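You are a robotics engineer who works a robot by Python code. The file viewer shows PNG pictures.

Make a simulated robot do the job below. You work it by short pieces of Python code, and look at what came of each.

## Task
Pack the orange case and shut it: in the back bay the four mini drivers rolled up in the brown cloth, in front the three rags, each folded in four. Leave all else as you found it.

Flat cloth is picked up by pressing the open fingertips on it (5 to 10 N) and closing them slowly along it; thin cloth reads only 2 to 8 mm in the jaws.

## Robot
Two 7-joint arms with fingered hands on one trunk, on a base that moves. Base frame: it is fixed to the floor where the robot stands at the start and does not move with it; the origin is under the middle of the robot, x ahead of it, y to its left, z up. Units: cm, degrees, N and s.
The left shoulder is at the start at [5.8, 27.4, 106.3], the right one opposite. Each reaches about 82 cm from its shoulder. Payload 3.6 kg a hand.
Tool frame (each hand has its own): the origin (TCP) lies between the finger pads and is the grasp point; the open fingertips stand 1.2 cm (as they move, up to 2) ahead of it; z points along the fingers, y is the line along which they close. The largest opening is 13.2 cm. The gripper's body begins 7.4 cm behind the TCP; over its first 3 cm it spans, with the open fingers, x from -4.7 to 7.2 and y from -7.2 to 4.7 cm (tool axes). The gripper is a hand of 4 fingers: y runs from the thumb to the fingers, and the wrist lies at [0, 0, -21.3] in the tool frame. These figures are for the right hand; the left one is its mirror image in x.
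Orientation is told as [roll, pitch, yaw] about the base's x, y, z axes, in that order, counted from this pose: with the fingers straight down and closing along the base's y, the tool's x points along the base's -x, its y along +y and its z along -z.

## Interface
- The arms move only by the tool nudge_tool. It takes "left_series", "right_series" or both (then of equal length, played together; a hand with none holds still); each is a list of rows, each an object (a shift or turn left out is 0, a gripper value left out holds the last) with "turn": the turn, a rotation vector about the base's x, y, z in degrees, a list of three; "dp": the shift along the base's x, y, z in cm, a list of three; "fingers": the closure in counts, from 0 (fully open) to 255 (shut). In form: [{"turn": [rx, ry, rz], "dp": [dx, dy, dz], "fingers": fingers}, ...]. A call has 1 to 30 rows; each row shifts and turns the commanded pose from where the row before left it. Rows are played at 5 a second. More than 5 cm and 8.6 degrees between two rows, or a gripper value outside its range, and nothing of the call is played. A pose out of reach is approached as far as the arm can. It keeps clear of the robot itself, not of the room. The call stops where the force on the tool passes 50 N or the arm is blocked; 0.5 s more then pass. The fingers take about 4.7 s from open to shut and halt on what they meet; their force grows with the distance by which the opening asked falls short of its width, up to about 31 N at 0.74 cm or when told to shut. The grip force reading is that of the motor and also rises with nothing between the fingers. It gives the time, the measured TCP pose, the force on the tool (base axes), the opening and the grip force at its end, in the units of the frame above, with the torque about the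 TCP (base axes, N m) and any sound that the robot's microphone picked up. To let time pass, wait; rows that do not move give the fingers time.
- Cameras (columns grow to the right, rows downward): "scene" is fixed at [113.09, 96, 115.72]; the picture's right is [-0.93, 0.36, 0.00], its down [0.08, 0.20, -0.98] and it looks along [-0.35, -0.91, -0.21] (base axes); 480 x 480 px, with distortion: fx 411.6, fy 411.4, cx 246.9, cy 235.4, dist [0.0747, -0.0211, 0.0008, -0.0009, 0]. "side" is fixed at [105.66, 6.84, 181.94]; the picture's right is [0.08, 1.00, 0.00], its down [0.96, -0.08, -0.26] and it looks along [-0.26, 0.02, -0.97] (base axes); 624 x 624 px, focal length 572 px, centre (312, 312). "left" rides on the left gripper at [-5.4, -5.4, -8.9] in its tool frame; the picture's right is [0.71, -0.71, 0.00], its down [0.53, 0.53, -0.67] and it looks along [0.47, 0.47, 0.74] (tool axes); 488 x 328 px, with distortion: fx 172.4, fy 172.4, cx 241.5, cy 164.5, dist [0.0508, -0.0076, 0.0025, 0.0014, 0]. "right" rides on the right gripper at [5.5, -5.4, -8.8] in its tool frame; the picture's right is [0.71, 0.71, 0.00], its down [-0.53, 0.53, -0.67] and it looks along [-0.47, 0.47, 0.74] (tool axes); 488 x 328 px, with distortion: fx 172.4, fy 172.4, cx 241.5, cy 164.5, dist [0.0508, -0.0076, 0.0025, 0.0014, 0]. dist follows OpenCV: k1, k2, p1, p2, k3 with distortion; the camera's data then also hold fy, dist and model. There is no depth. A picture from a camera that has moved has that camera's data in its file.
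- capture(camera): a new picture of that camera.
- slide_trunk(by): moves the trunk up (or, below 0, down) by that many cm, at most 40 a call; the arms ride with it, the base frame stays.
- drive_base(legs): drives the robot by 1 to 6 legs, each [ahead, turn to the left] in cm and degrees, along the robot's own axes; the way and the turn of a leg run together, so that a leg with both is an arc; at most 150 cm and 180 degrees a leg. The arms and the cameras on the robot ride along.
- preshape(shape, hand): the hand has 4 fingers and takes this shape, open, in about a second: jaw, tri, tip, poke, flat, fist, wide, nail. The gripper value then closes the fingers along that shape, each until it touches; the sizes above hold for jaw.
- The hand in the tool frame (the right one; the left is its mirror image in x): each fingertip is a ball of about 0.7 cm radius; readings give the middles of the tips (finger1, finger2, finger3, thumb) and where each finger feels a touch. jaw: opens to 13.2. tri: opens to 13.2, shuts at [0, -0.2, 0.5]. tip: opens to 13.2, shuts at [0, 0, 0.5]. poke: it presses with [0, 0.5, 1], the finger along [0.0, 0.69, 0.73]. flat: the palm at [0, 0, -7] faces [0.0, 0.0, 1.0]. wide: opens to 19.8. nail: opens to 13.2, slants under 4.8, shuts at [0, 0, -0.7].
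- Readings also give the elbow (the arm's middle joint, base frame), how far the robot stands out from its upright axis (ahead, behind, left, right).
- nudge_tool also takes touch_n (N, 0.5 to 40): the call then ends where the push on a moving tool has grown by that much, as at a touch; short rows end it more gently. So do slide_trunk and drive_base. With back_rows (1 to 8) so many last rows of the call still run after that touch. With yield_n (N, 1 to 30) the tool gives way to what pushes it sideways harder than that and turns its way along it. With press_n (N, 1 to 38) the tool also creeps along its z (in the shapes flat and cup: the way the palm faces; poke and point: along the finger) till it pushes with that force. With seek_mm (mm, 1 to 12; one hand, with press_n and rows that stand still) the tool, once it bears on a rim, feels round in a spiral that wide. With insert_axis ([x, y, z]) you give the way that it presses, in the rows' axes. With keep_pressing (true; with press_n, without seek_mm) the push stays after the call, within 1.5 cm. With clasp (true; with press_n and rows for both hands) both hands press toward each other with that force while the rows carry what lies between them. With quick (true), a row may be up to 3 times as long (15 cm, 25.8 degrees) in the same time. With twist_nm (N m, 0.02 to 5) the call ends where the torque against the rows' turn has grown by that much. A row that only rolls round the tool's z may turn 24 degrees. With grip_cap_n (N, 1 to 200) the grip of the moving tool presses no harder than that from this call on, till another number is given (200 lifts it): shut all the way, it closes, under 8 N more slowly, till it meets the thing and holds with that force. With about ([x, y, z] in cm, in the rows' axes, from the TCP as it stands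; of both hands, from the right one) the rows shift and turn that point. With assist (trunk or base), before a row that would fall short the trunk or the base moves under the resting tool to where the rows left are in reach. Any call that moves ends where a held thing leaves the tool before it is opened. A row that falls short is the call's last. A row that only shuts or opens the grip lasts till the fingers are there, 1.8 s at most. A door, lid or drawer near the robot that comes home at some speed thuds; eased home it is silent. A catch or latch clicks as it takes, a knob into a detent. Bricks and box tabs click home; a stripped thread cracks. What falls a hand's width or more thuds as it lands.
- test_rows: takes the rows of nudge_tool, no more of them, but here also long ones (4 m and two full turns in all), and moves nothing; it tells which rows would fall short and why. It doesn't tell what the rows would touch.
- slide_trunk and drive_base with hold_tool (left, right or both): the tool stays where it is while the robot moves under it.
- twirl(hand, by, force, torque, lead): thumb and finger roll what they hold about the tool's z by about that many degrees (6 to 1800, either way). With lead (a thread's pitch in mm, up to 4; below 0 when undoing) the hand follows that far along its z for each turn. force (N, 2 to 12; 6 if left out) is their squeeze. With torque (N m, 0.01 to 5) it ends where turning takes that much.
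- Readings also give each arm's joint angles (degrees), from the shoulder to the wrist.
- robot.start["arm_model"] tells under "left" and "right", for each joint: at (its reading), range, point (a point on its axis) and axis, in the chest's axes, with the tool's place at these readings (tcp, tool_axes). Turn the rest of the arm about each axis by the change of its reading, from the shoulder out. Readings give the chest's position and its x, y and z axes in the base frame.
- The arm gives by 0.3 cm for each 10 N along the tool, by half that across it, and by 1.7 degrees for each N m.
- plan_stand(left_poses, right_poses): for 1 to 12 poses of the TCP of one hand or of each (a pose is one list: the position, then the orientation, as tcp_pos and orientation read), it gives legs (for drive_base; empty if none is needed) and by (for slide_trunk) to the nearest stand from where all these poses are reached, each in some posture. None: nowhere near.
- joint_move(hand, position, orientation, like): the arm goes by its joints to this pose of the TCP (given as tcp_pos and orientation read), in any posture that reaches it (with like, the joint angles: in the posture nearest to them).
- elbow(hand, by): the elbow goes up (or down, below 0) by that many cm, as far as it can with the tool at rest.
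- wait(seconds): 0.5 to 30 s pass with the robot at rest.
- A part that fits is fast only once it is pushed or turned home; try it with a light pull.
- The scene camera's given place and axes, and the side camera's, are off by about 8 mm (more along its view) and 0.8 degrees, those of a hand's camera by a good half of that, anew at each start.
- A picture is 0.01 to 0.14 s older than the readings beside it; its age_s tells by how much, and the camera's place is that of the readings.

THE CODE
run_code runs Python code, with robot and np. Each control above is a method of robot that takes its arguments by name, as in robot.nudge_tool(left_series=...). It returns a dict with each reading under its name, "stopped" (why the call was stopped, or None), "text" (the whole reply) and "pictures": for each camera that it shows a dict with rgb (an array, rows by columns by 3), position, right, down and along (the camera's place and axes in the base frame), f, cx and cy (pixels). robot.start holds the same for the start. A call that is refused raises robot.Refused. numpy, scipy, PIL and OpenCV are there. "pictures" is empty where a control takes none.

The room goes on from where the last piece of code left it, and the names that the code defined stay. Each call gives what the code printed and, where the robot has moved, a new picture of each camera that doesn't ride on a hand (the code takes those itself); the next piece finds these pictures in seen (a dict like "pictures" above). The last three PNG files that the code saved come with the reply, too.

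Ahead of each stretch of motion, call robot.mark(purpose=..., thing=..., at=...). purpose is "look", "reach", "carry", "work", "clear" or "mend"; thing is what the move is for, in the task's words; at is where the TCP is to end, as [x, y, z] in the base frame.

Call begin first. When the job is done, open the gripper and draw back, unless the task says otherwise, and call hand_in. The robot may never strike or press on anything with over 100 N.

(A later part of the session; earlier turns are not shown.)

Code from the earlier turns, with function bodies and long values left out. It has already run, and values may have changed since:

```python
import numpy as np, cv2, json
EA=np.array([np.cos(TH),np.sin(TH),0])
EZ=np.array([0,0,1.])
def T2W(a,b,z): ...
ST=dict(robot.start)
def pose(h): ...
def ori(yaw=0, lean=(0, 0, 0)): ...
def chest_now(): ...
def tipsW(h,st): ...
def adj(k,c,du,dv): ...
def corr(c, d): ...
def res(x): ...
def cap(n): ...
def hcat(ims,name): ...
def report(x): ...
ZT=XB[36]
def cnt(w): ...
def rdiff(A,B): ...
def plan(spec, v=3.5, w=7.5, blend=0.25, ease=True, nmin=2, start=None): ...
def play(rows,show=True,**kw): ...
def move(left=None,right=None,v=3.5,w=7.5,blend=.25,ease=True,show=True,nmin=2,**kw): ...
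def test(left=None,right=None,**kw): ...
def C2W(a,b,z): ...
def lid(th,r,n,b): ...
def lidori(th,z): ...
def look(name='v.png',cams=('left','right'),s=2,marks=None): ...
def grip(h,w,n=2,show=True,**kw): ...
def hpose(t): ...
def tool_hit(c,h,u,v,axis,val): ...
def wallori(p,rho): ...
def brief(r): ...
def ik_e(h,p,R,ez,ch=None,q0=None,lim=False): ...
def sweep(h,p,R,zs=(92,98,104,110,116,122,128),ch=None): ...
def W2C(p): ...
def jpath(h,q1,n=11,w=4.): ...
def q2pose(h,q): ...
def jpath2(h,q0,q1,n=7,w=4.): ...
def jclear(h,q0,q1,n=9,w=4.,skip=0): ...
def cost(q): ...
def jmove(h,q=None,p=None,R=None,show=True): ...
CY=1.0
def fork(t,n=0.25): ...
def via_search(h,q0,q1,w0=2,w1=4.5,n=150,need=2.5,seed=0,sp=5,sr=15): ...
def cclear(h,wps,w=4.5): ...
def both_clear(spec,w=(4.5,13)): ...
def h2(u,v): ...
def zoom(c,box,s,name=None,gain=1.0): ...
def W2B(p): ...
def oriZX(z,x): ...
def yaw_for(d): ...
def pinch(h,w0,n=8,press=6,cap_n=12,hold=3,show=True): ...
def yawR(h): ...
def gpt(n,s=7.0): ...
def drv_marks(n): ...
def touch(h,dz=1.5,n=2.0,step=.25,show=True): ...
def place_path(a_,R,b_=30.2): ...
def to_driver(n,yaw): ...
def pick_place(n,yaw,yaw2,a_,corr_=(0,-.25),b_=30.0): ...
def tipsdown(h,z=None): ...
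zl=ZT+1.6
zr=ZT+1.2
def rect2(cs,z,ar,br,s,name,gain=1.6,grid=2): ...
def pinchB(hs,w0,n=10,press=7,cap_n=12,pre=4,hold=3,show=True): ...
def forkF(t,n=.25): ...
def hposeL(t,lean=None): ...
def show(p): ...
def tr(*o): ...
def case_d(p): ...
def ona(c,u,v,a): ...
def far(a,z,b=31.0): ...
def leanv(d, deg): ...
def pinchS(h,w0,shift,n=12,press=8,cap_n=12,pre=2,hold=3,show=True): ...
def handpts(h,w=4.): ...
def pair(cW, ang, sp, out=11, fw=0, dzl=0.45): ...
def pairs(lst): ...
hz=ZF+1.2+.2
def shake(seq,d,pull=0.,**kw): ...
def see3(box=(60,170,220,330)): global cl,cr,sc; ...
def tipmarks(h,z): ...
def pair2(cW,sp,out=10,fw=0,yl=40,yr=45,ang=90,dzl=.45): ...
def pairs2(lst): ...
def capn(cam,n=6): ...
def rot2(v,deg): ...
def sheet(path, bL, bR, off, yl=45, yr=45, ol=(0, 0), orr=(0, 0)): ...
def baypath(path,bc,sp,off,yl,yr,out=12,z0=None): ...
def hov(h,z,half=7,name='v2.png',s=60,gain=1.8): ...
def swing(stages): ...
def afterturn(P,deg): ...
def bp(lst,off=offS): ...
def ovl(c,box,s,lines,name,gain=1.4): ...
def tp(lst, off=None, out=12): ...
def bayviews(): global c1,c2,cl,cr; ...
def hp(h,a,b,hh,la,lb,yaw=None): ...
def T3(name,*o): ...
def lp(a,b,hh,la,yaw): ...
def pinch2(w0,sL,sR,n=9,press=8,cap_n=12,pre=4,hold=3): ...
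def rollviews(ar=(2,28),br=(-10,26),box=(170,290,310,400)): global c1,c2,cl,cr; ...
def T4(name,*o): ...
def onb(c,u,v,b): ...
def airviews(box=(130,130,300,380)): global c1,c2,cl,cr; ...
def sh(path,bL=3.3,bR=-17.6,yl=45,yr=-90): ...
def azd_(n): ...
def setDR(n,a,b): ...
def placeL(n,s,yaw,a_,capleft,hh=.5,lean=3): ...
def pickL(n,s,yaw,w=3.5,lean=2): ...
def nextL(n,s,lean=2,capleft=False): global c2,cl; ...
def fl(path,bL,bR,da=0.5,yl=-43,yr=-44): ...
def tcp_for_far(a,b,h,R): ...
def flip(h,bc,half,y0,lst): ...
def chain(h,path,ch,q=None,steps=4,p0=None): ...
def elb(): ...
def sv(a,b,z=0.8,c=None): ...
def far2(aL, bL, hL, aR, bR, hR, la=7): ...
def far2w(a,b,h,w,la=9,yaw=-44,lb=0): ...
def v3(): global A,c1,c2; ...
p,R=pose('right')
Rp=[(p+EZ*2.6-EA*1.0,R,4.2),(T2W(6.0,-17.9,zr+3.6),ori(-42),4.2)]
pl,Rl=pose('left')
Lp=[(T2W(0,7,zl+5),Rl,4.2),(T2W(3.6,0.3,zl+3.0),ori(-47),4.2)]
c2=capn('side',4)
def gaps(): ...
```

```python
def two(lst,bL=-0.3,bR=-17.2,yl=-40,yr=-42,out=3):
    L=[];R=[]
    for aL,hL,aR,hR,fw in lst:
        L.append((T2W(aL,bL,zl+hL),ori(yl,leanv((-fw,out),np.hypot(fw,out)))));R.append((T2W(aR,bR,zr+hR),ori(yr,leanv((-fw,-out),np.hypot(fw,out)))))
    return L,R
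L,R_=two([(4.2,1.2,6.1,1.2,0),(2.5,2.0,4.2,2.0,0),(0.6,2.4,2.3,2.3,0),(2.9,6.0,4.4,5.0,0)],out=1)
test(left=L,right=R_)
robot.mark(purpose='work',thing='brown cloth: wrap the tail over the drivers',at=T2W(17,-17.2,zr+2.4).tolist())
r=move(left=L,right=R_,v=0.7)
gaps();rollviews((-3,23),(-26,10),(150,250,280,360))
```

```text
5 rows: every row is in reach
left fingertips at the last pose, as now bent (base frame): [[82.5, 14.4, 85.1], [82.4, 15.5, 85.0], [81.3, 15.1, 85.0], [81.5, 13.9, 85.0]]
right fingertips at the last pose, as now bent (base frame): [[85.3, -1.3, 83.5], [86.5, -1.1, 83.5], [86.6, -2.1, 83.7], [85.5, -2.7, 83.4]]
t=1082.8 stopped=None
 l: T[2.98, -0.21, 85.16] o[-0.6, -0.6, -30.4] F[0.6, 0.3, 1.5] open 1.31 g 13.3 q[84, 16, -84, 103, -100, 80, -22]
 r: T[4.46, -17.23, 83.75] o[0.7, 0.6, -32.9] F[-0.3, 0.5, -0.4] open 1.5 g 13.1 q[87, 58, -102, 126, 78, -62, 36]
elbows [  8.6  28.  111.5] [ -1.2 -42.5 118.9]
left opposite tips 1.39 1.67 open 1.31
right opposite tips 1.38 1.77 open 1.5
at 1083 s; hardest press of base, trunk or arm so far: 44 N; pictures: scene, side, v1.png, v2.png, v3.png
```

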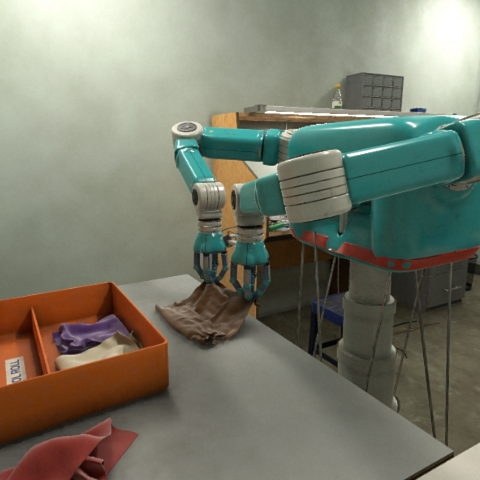

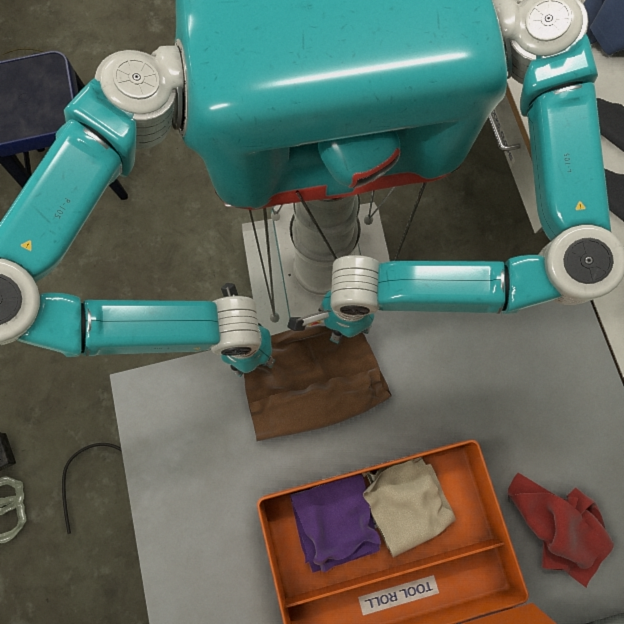

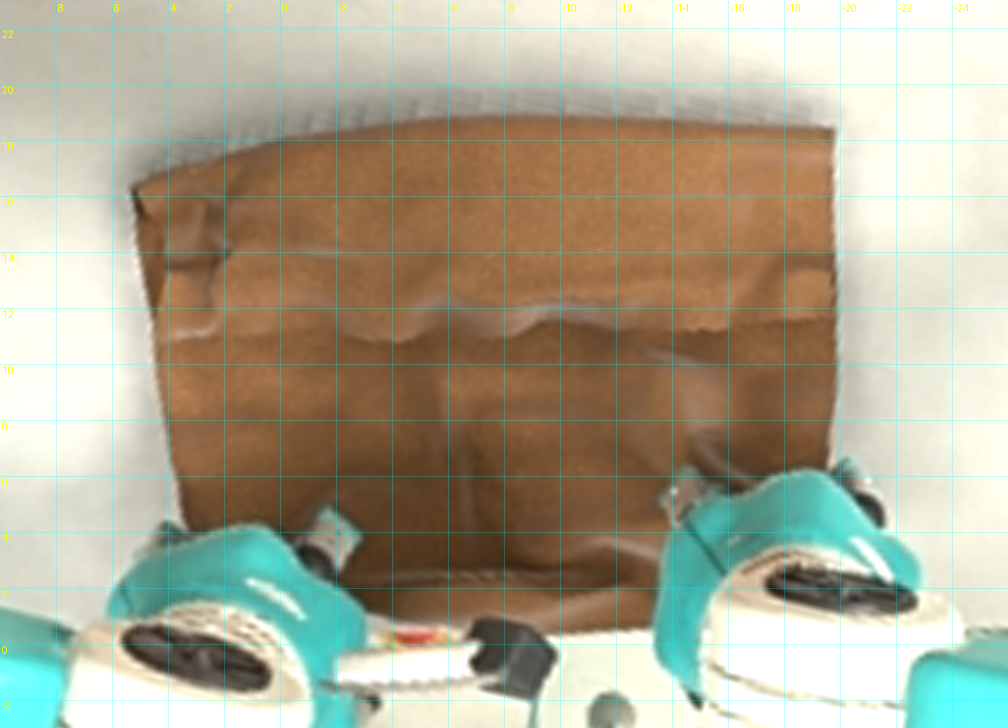

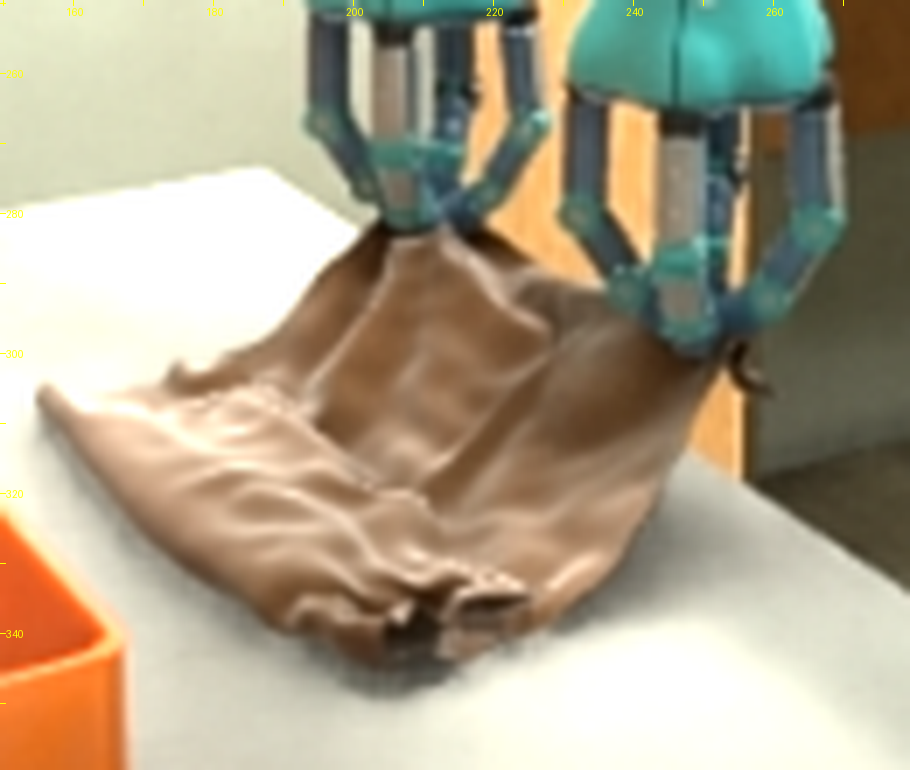

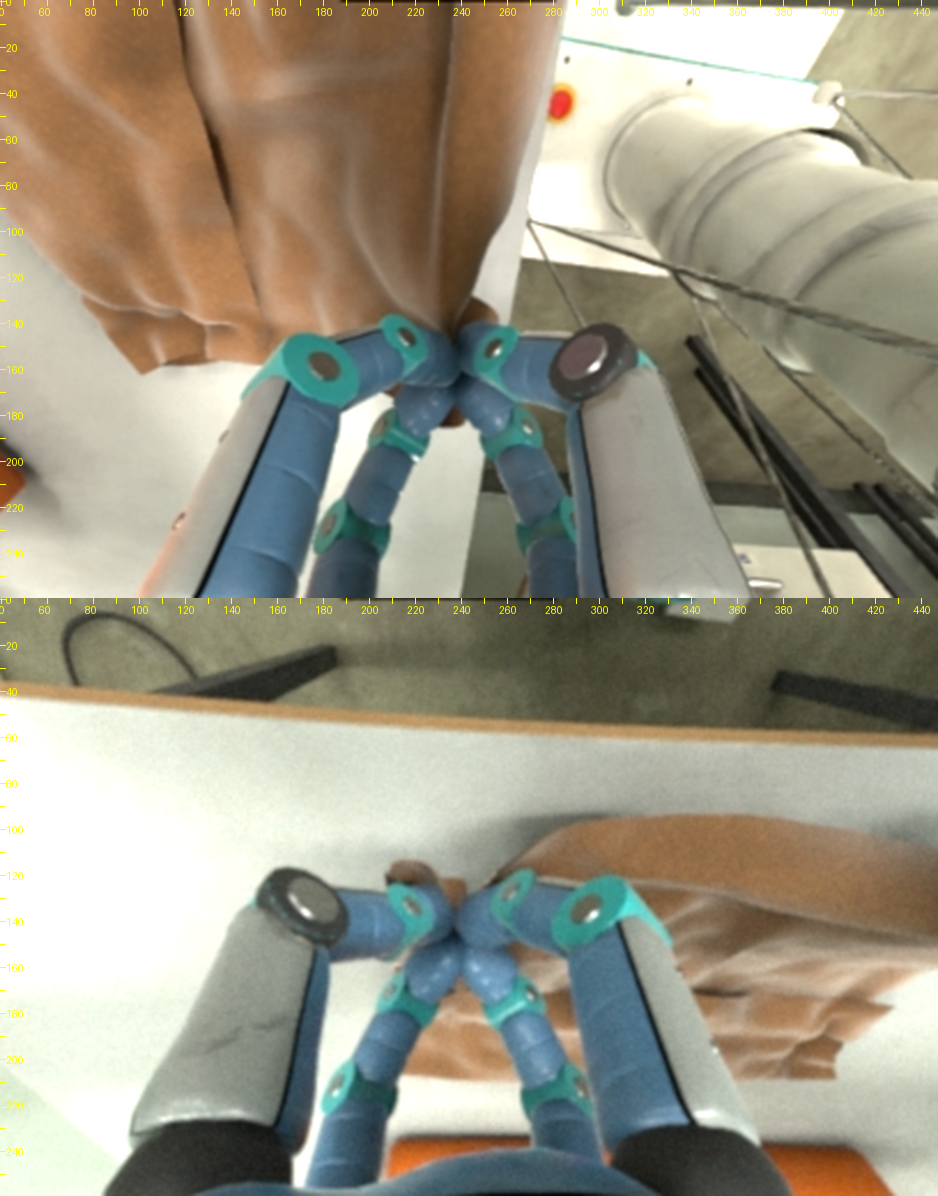

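```python
L,R_=two([(8.2,9.9,8.7,8.6,0),(13.8,10.4,13.7,9.0,0),(18.8,7.8,18.0,7.0,3),(21.3,4.4,20.1,4.1,6)],bL=0.2,bR=-17.6,out=2)
test(left=L,right=R_);both_clear({'left':L,'right':R_},(1,1))
r=move(left=L,right=R_,v=1.1)
gaps();rollviews((3,29),(-26,10),(130,250,260,360))
```

```text
9 rows: every row is in reach
left fingertips at the last pose, as now bent (base frame): [[100.5, 17.7, 83.7], [100.5, 18.7, 83.7], [99.4, 18.4, 83.6], [99.6, 17.3, 83.5]]
right fingertips at the last pose, as now bent (base frame): [[100.9, 0.8, 82.9], [102.0, 0.9, 83.0], [102.1, 0.0, 83.1], [101.1, -0.6, 82.7]]
min hands, caseL, caseR, tableL, tableR [2.9 2.8 4.2 4.7 4. ]
t=1088.0 stopped=None
 l: T[21.31, 0.24, 83.81] o[2.4, -6.1, -31.4] F[0.4, 0.5, 1.5] open 1.31 g 13.3 q[84, 14, -83, 68, -100, 74, -55]
 r: T[20.06, -17.58, 83.14] o[5.6, -3.0, -33.2] F[-0.3, 0.4, -0.3] open 1.5 g 12.8 q[85, 48, -98, 94, 87, -58, 12]
elbows [  8.4  27.2 111.6] [  1.5 -38.6 117.3]
left opposite tips 1.44 1.67 open 1.31
right opposite tips 1.38 1.77 open 1.5
at 1088 s; hardest press of base, trunk or arm so far: 44 N; pictures: scene, side, v1.png, v2.png, v3.png
```

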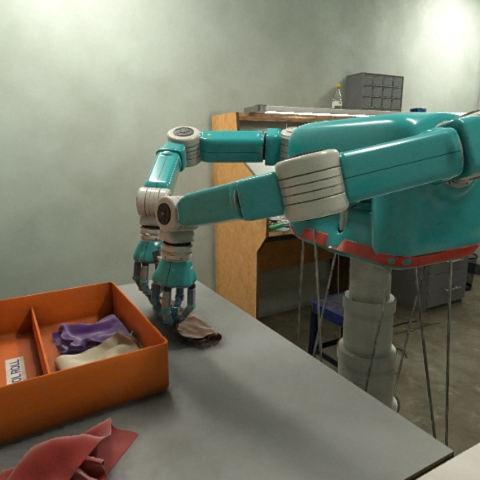

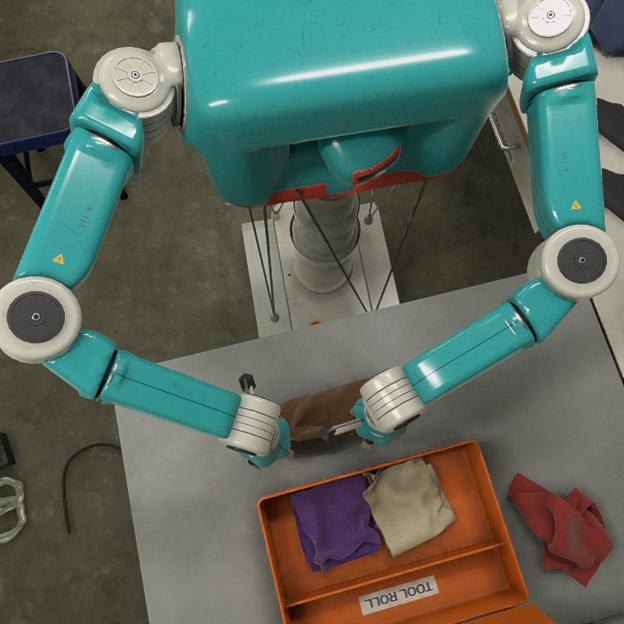

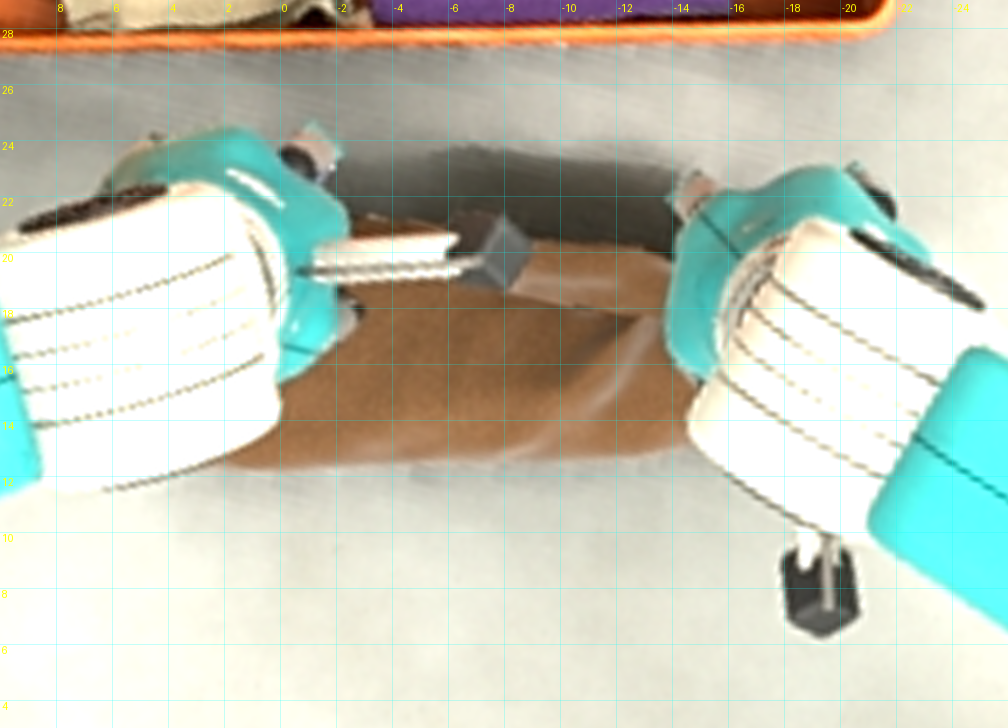

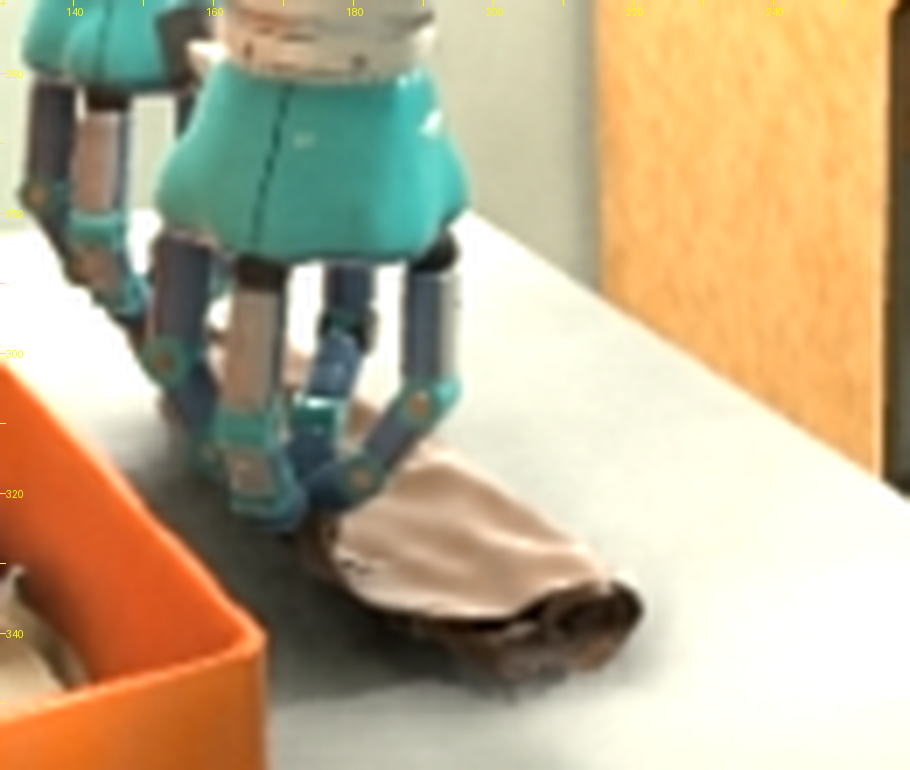

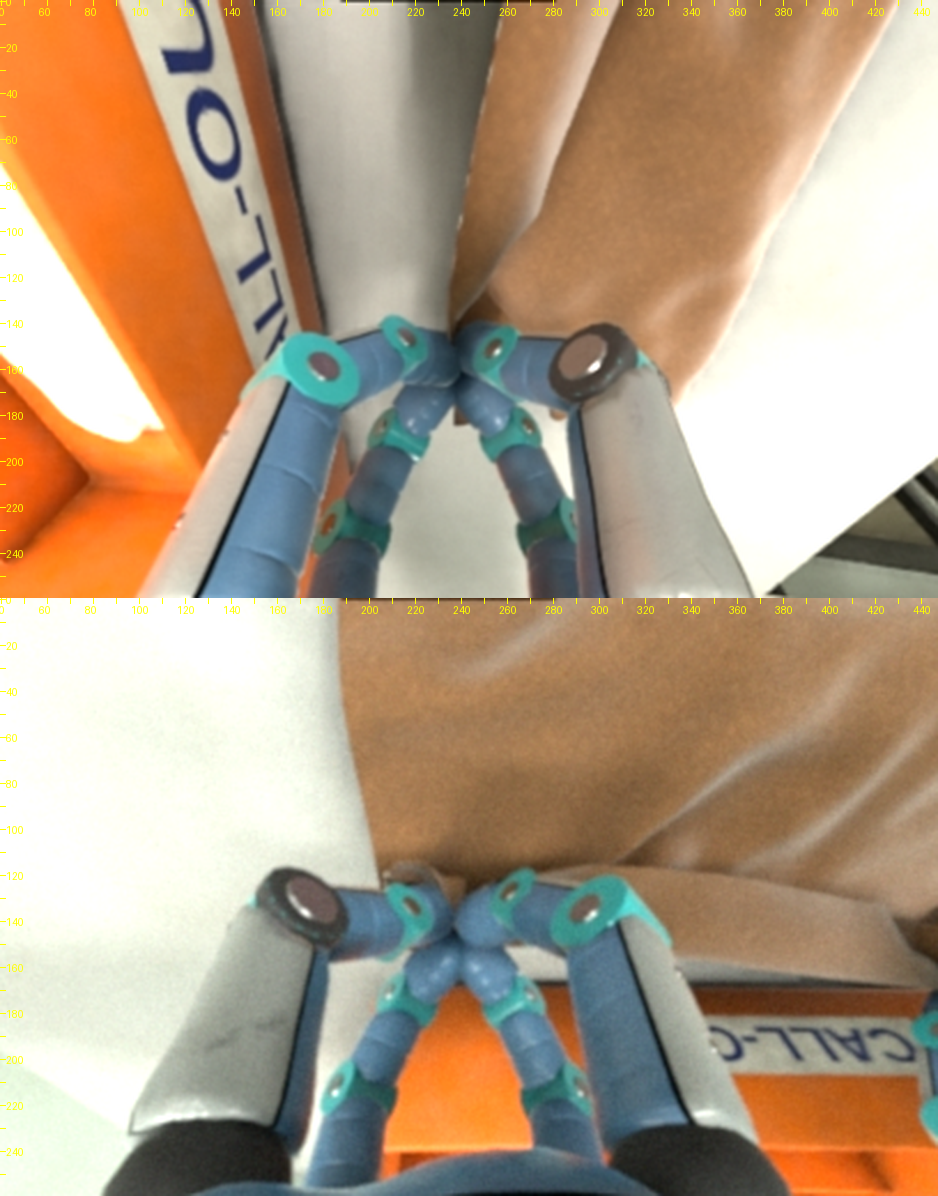

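```python
L,R_=two([(21.8,2.2,20.5,2.2,8),(21.5,0.5,20.2,0.6,10)],bL=0.2,bR=-17.6,out=2)
L2,R2=two([(22.4,0.55,21.1,0.6,14),(23.6,0.7,22.8,0.7,20),(24.6,0.9,24.0,0.9,25),(24.0,4.5,23.4,4.5,25)],bL=0.2,bR=-17.6,out=2)
test(left=L+L2,right=R_+R2);both_clear({'left':L+L2,'right':R_+R2},(2.6,2.6))
r=move(left=L,right=R_,v=0.8,touch_n=6)
gaps();rollviews((3,29),(-26,10),(130,250,260,360))
```

```text
7 rows: every row is in reach
left fingertips at the last pose, as now bent (base frame): [[103.2, 18.2, 84.0], [103.1, 19.2, 84.0], [102.2, 18.9, 83.5], [102.4, 17.7, 83.5]]
right fingertips at the last pose, as now bent (base frame): [[104.3, 1.4, 83.1], [105.3, 1.4, 83.6], [105.3, 0.6, 83.6], [104.5, 0.0, 83.0]]
min hands, caseL, caseR, tableL, tableR [3.7 0.8 1.7 0.7 0.4]
t=1090.2 stopped=None
 l: T[21.45, 0.15, 79.96] o[4.6, -8.8, -31.2] F[0.5, 0.2, 1.7] open 1.29 g 12.5 q[81, 13, -87, 68, -106, 69, -52]
 r: T[20.22, -17.61, 79.57] o[8.4, -6.1, -33.4] F[-0.2, 0.3, -0.2] open 1.5 g 13.4 q[81, 47, -100, 94, 78, -54, 18]
elbows [  7.9  26.8 109.7] [  1.5 -38.5 115.2]
left opposite tips 1.44 1.67 open 1.29
right opposite tips 1.38 1.77 open 1.5
at 1090 s; hardest press of base, trunk or arm so far: 44 N; pictures: scene, side, v1.png, v2.png, v3.png
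```

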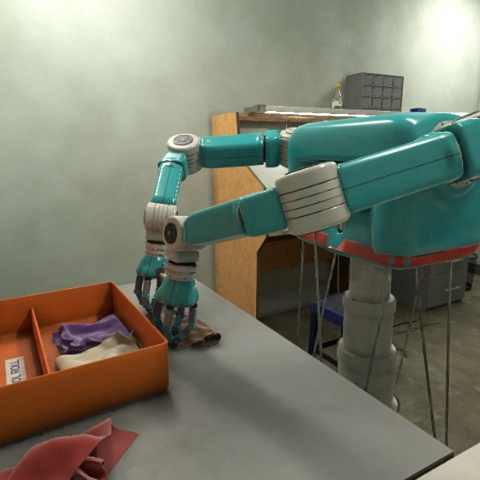

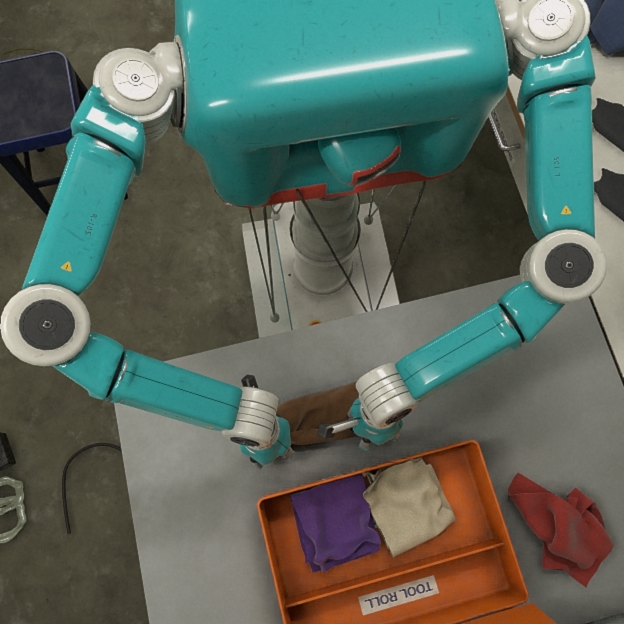

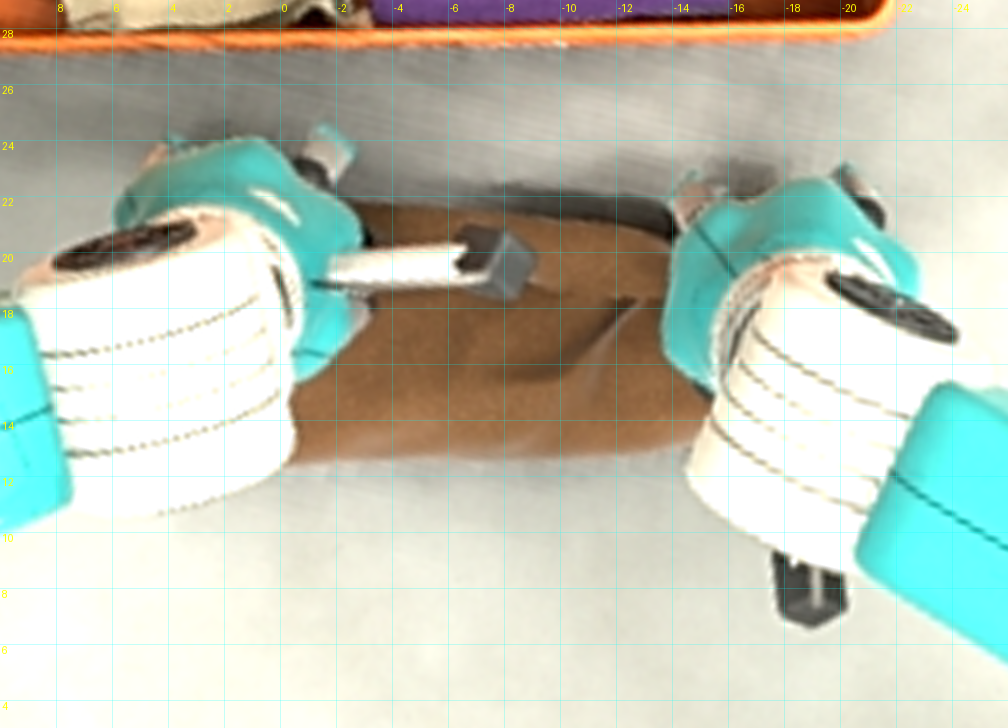

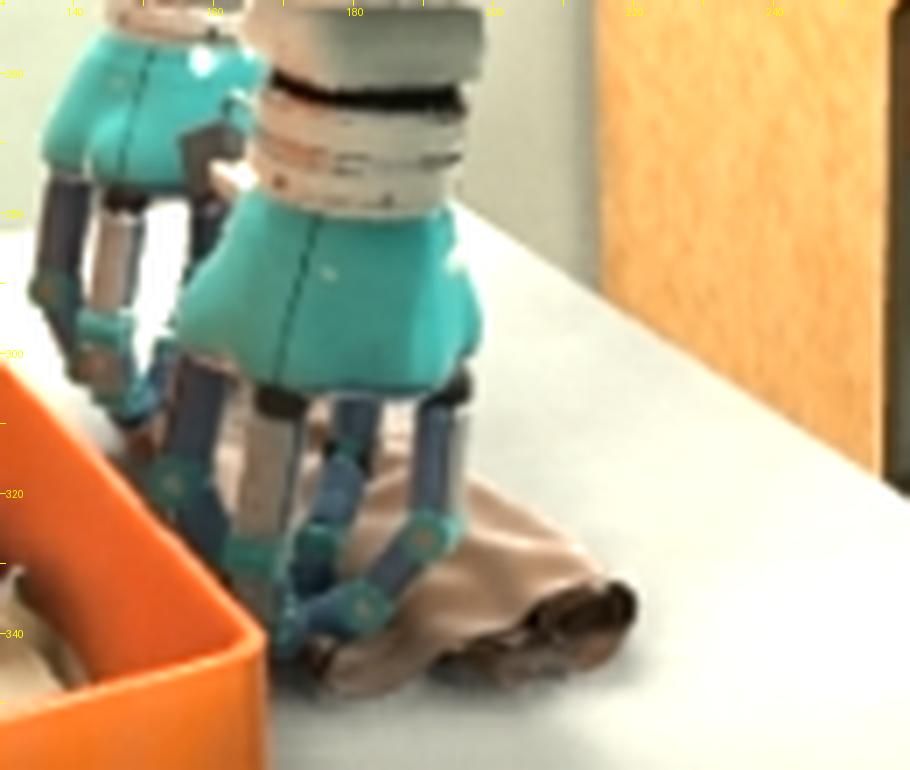

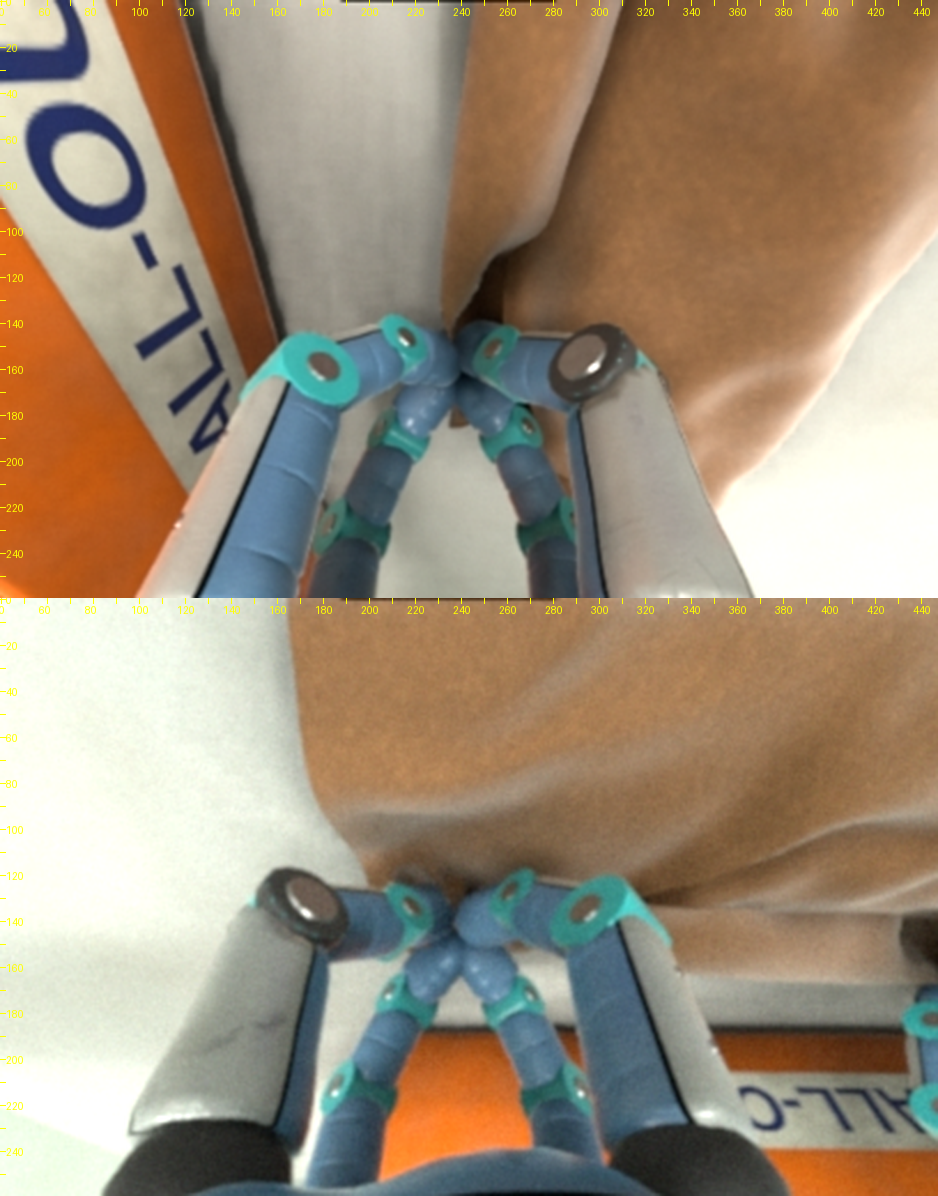

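```python
robot.mark(purpose='work',thing='brown cloth: let go and brush the hem outward',at=R2[-1][0].tolist())
L2[0]=L2[0]+(2.8,);R2[0]=R2[0]+(2.8,)
r=move(left=L2[:1],right=R2[:1],v=0.35,nmin=5)
r=move(left=L2[1:],right=R2[1:],v=0.9,w=4,touch_n=8)
rollviews((6,30),(-26,10),(130,270,240,360))
```

```text
t=1091.5 stopped=None
 l: T[22.45, 0.2, 80.04] o[7.7, -12.0, -31.7] F[0.1, 0.2, 3.2] open 2.94 g 0.0 q[81, 13, -88, 69, -110, 68, -48]
 r: T[21.05, -17.66, 79.74] o[10.7, -8.9, -33.8] F[0.1, 0.3, -0.2] open 2.83 g 0.0 q[81, 47, -100, 95, 73, -52, 21]
elbows [  8.   26.9 109.9] [  1.4 -38.7 115.2]
t=1094.7 stopped=None
 l: T[23.99, 0.17, 83.95] o[15.3, -20.5, -33.7] F[0.4, 0.5, 1.7] open 2.97 g 0.1 q[86, 16, -90, 78, -120, 68, -38]
 r: T[23.44, -17.53, 83.58] o[18.9, -17.0, -35.5] F[0.2, 0.2, -0.5] open 2.83 g 0.0 q[84, 50, -100, 102, 59, -52, 32]
elbows [  8.6  27.7 112.6] [  0.8 -39.8 117. ]
at 1095 s; hardest press of base, trunk or arm so far: 44 N; pictures: scene, side, v1.png, v2.png, v3.png
```

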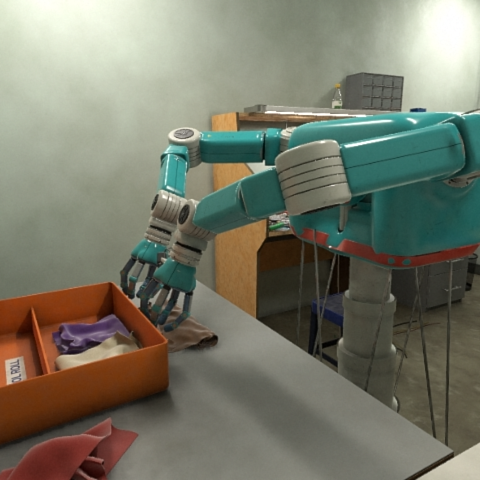

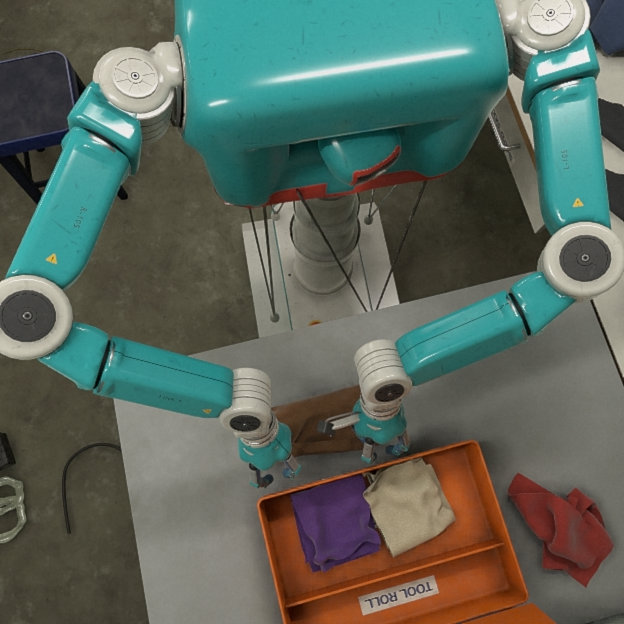

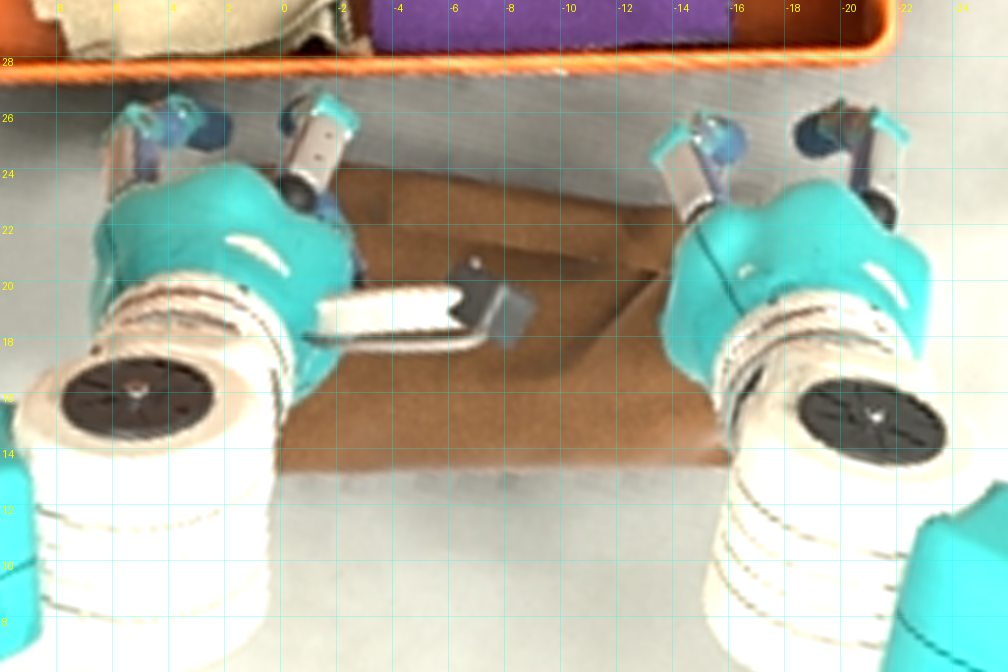

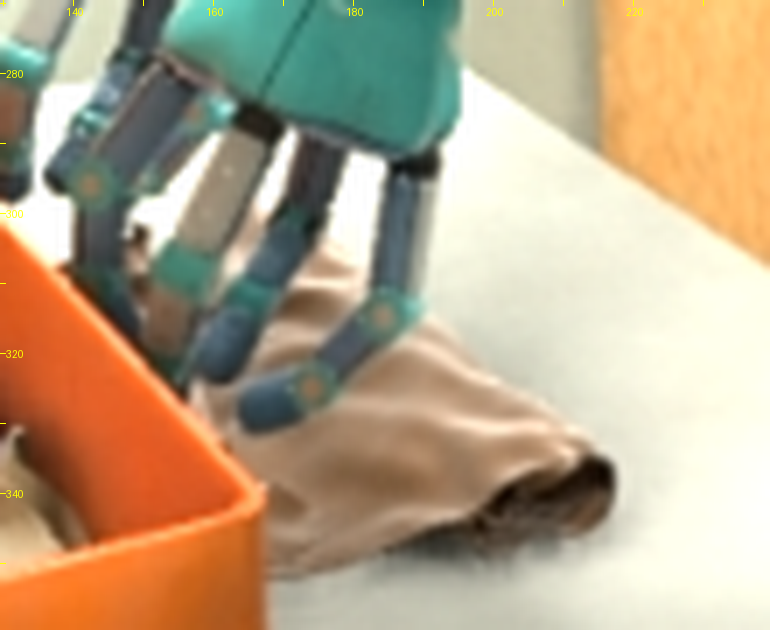

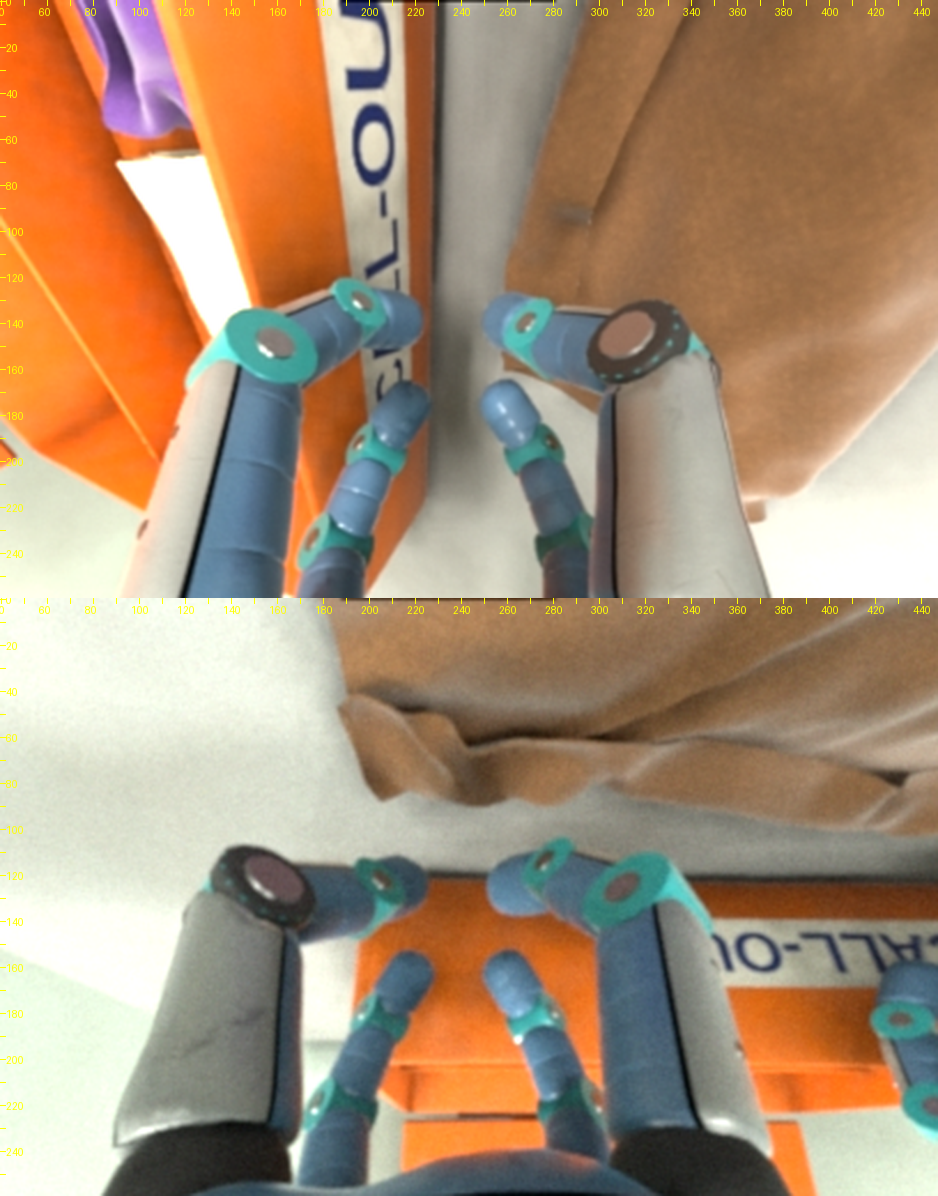

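```python
def bayP(h,a,b,hh,fw,out,yaw):
    s=1 if h=='left' else -1
    return (C2W(a,b,hz+s*.225+hh),ori(yaw+CY,leanv((-fw,s*out+1e-6),np.hypot(fw,out))))
def clr(h,P,w):
    H=handpts(h,w);W=P[0]+H[:,:3]@P[1].T
    d=[case_d(p)-r for p,r in zip(W,H[:,3])];return round(min(d),1),int(np.argmin(d))
cp,cR=chest_now();hd=np.radians(ST['robot x, y, heading'][2]);fw_=np.array([np.cos(hd),np.sin(hd),0])
for dz in (0,-6):
  ch=(cp+fw_*10.7+EZ*dz,cR)
  for fw in (15,22,30):
    for h,b,y in(('left',8.5,-44),('right',-10.5,-44)):
        P=bayP(h,20.4,b,3.0,fw,10,y)
        res=chain(h,[P],ch,p0=(pose(h)[0]+fw_*10.7,pose(h)[1]))[0]
        print(dz,fw,h,res[0].round(0),round(res[1],1),round(res[2],1),'clear',[ (hh,clr(h,bayP(h,20.6,b,hh,fw,10,y),1.5),clr(h,bayP(h,20.6,b,hh,fw,10,y),4)) for hh in (1.5,2.5,3.5)])
```

```text
0 15 left [ 80.  10. -76.  29. -96.  60. -95.] 0.0 0.0 clear [(1.5, (np.float64(-0.4), 6), (np.float64(-0.7), 6)), (2.5, (np.float64(0.1), 6), (np.float64(-0.2), 6)), (3.5, (np.float64(0.8), 2), (np.float64(0.6), 2))]
0 15 right [ 79.  17. -82.  28.  97. -58. -26.] 0.0 0.0 clear [(1.5, (np.float64(-0.4), 6), (np.float64(-0.7), 6)), (2.5, (np.float64(-0.2), 3), (np.float64(-0.5), 3)), (3.5, (np.float64(0.6), 3), (np.float64(0.4), 3))]
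0 22 left [  80.   17.  -82.   46. -104.   53.  -80.] 0.0 0.0 clear [(1.5, (np.float64(-0.6), 6), (np.float64(-0.9), 6)), (2.5, (np.float64(-0.4), 6), (np.float64(-0.7), 6)), (3.5, (np.float64(0.5), 6), (np.float64(0.3), 6))]
0 22 right [ 79.  25. -87.  46.  89. -48. -12.] 0.0 0.0 clear [(1.5, (np.float64(-0.8), 6), (np.float64(-1.1), 6)), (2.5, (np.float64(-0.5), 3), (np.float64(-0.8), 3)), (3.5, (np.float64(0.1), 3), (np.float64(-0.1), 3))]
0 30 left [  80.   21.  -88.   57. -115.   48.  -64.] 0.0 0.0 clear [(1.5, (np.float64(-1.0), 3), (np.float64(-1.2), 3)), (2.5, (np.float64(-0.8), 6), (np.float64(-1.1), 6)), (3.5, (np.float64(-0.1), 6), (np.float64(-0.3), 6))]
0 30 right [ 79.  30. -92.  58.  77. -39.   3.] 0.0 0.0 clear [(1.5, (np.float64(-1.1), 6), (np.float64(-1.1), 6)), (2.5, (np.float64(-0.8), 3), (np.float64(-1.0), 3)), (3.5, (np.float64(-0.4), 3), (np.float64(-0.7), 3))]
-6 15 left [ 85.  16. -76.  39. -95.  65. -89.] 0.0 0.0 clear [(1.5, (np.float64(-0.4), 6), (np.float64(-0.7), 6)), (2.5, (np.float64(0.1), 6), (np.float64(-0.2), 6)), (3.5, (np.float64(0.8), 2), (np.float64(0.6), 2))]
-6 15 right [ 85.  24. -83.  39.  97. -62. -20.] 0.0 0.0 clear [(1.5, (np.float64(-0.4), 6), (np.float64(-0.7), 6)), (2.5, (np.float64(-0.2), 3), (np.float64(-0.5), 3)), (3.5, (np.float64(0.6), 3), (np.float64(0.4), 3))]
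-6 22 left [  84.   21.  -80.   53. -102.   59.  -78.] 0.0 0.0 clear [(1.5, (np.float64(-0.6), 6), (np.float64(-0.9), 6)), (2.5, (np.float64(-0.4), 6), (np.float64(-0.7), 6)), (3.5, (np.float64(0.5), 6), (np.float64(0.3), 6))]
-6 22 right [ 84.  30. -86.  54.  91. -53.  -9.] 0.0 0.0 clear [(1.5, (np.float64(-0.8), 6), (np.float64(-1.1), 6)), (2.5, (np.float64(-0.5), 3), (np.float64(-0.8), 3)), (3.5, (np.float64(0.1), 3), (np.float64(-0.1), 3))]
-6 30 left [  85.   25.  -85.   63. -113.   54.  -64.] 0.0 0.0 clear [(1.5, (np.float64(-1.0), 3), (np.float64(-1.2), 3)), (2.5, (np.float64(-0.8), 6), (np.float64(-1.1), 6)), (3.5, (np.float64(-0.1), 6), (np.float64(-0.3), 6))]
-6 30 right [ 85.  35. -91.  65.  80. -44.   5.] 0.0 0.0 clear [(1.5, (np.float64(-1.1), 6), (np.float64(-1.1), 6)), (2.5, (np.float64(-0.8), 3), (np.float64(-1.0), 3)), (3.5, (np.float64(-0.4), 3), (np.float64(-0.7), 3))]
at 1095 s; hardest press of base, trunk or arm so far: 44 N; pictures: none, as the robot has not moved
```

```python
Lp=[(T2W(20.5,1.2,zl+5.2),ori(-42,leanv((-1,0.1),12)),10.6),(T2W(16.6,2.1,zl+4.0),ori(-44),10.6)]
Rp=[(T2W(20.3,-17.6,zr+5.2),ori(-43,leanv((-1,-0.1),12)),10.6),(T2W(16.7,-17.6,zr+4.0),ori(-44),10.6)]
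Lp[0]=Lp[0][:2];Rp[0]=Rp[0][:2]
test(left=Lp,right=Rp);both_clear({'left':Lp[1:],'right':Rp[1:]},(10.6,10.6))
robot.mark(purpose='reach',thing='tool roll: both ends',at=Rp[-1][0].tolist())
r=move(left=Lp,right=Rp,v=1.0,w=3)
cl=hov('left',ZT+.8,8,'v1.png',55);cr=hov('right',ZT+.8,8,'v2.png',55)
c2=capn('side',4);c1=capn('scene',5);zoom(c1,(130,270,250,365),8,'v3.png',1.6)
```

```text
6 rows: every row is in reach
left fingertips at the last pose, as now bent (base frame): [[96.8, 18.0, 83.0], [96.3, 20.9, 83.0], [93.3, 20.4, 83.0], [93.9, 17.5, 83.0]]
right fingertips at the last pose, as now bent (base frame): [[96.5, 1.0, 82.6], [99.5, 1.5, 82.6], [100.0, -1.5, 82.6], [97.1, -2.0, 82.6]]
min hands, caseL, caseR, tableL, tableR [ 3.8 -0.8 -0.1  2.9  2.8]
t=1097.3 stopped=None
 l: T[16.54, 2.14, 83.37] o[-0.1, 0.2, -34.9] F[0.4, 0.4, 1.5] open 10.46 g 0.0 q[83, 18, -84, 77, -96, 77, -54]
 r: T[16.67, -17.59, 82.99] o[0.1, -0.1, -34.9] F[0.0, 0.2, 0.0] open 10.49 g 0.0 q[85, 48, -99, 97, 90, -63, 15]
elbows [  8.6  29.1 111.7] [  1.5 -38.6 117.6]
at 1097 s; hardest press of base, trunk or arm so far: 44 N; pictures: scene, side, v1.png, v2.png, v3.png
```

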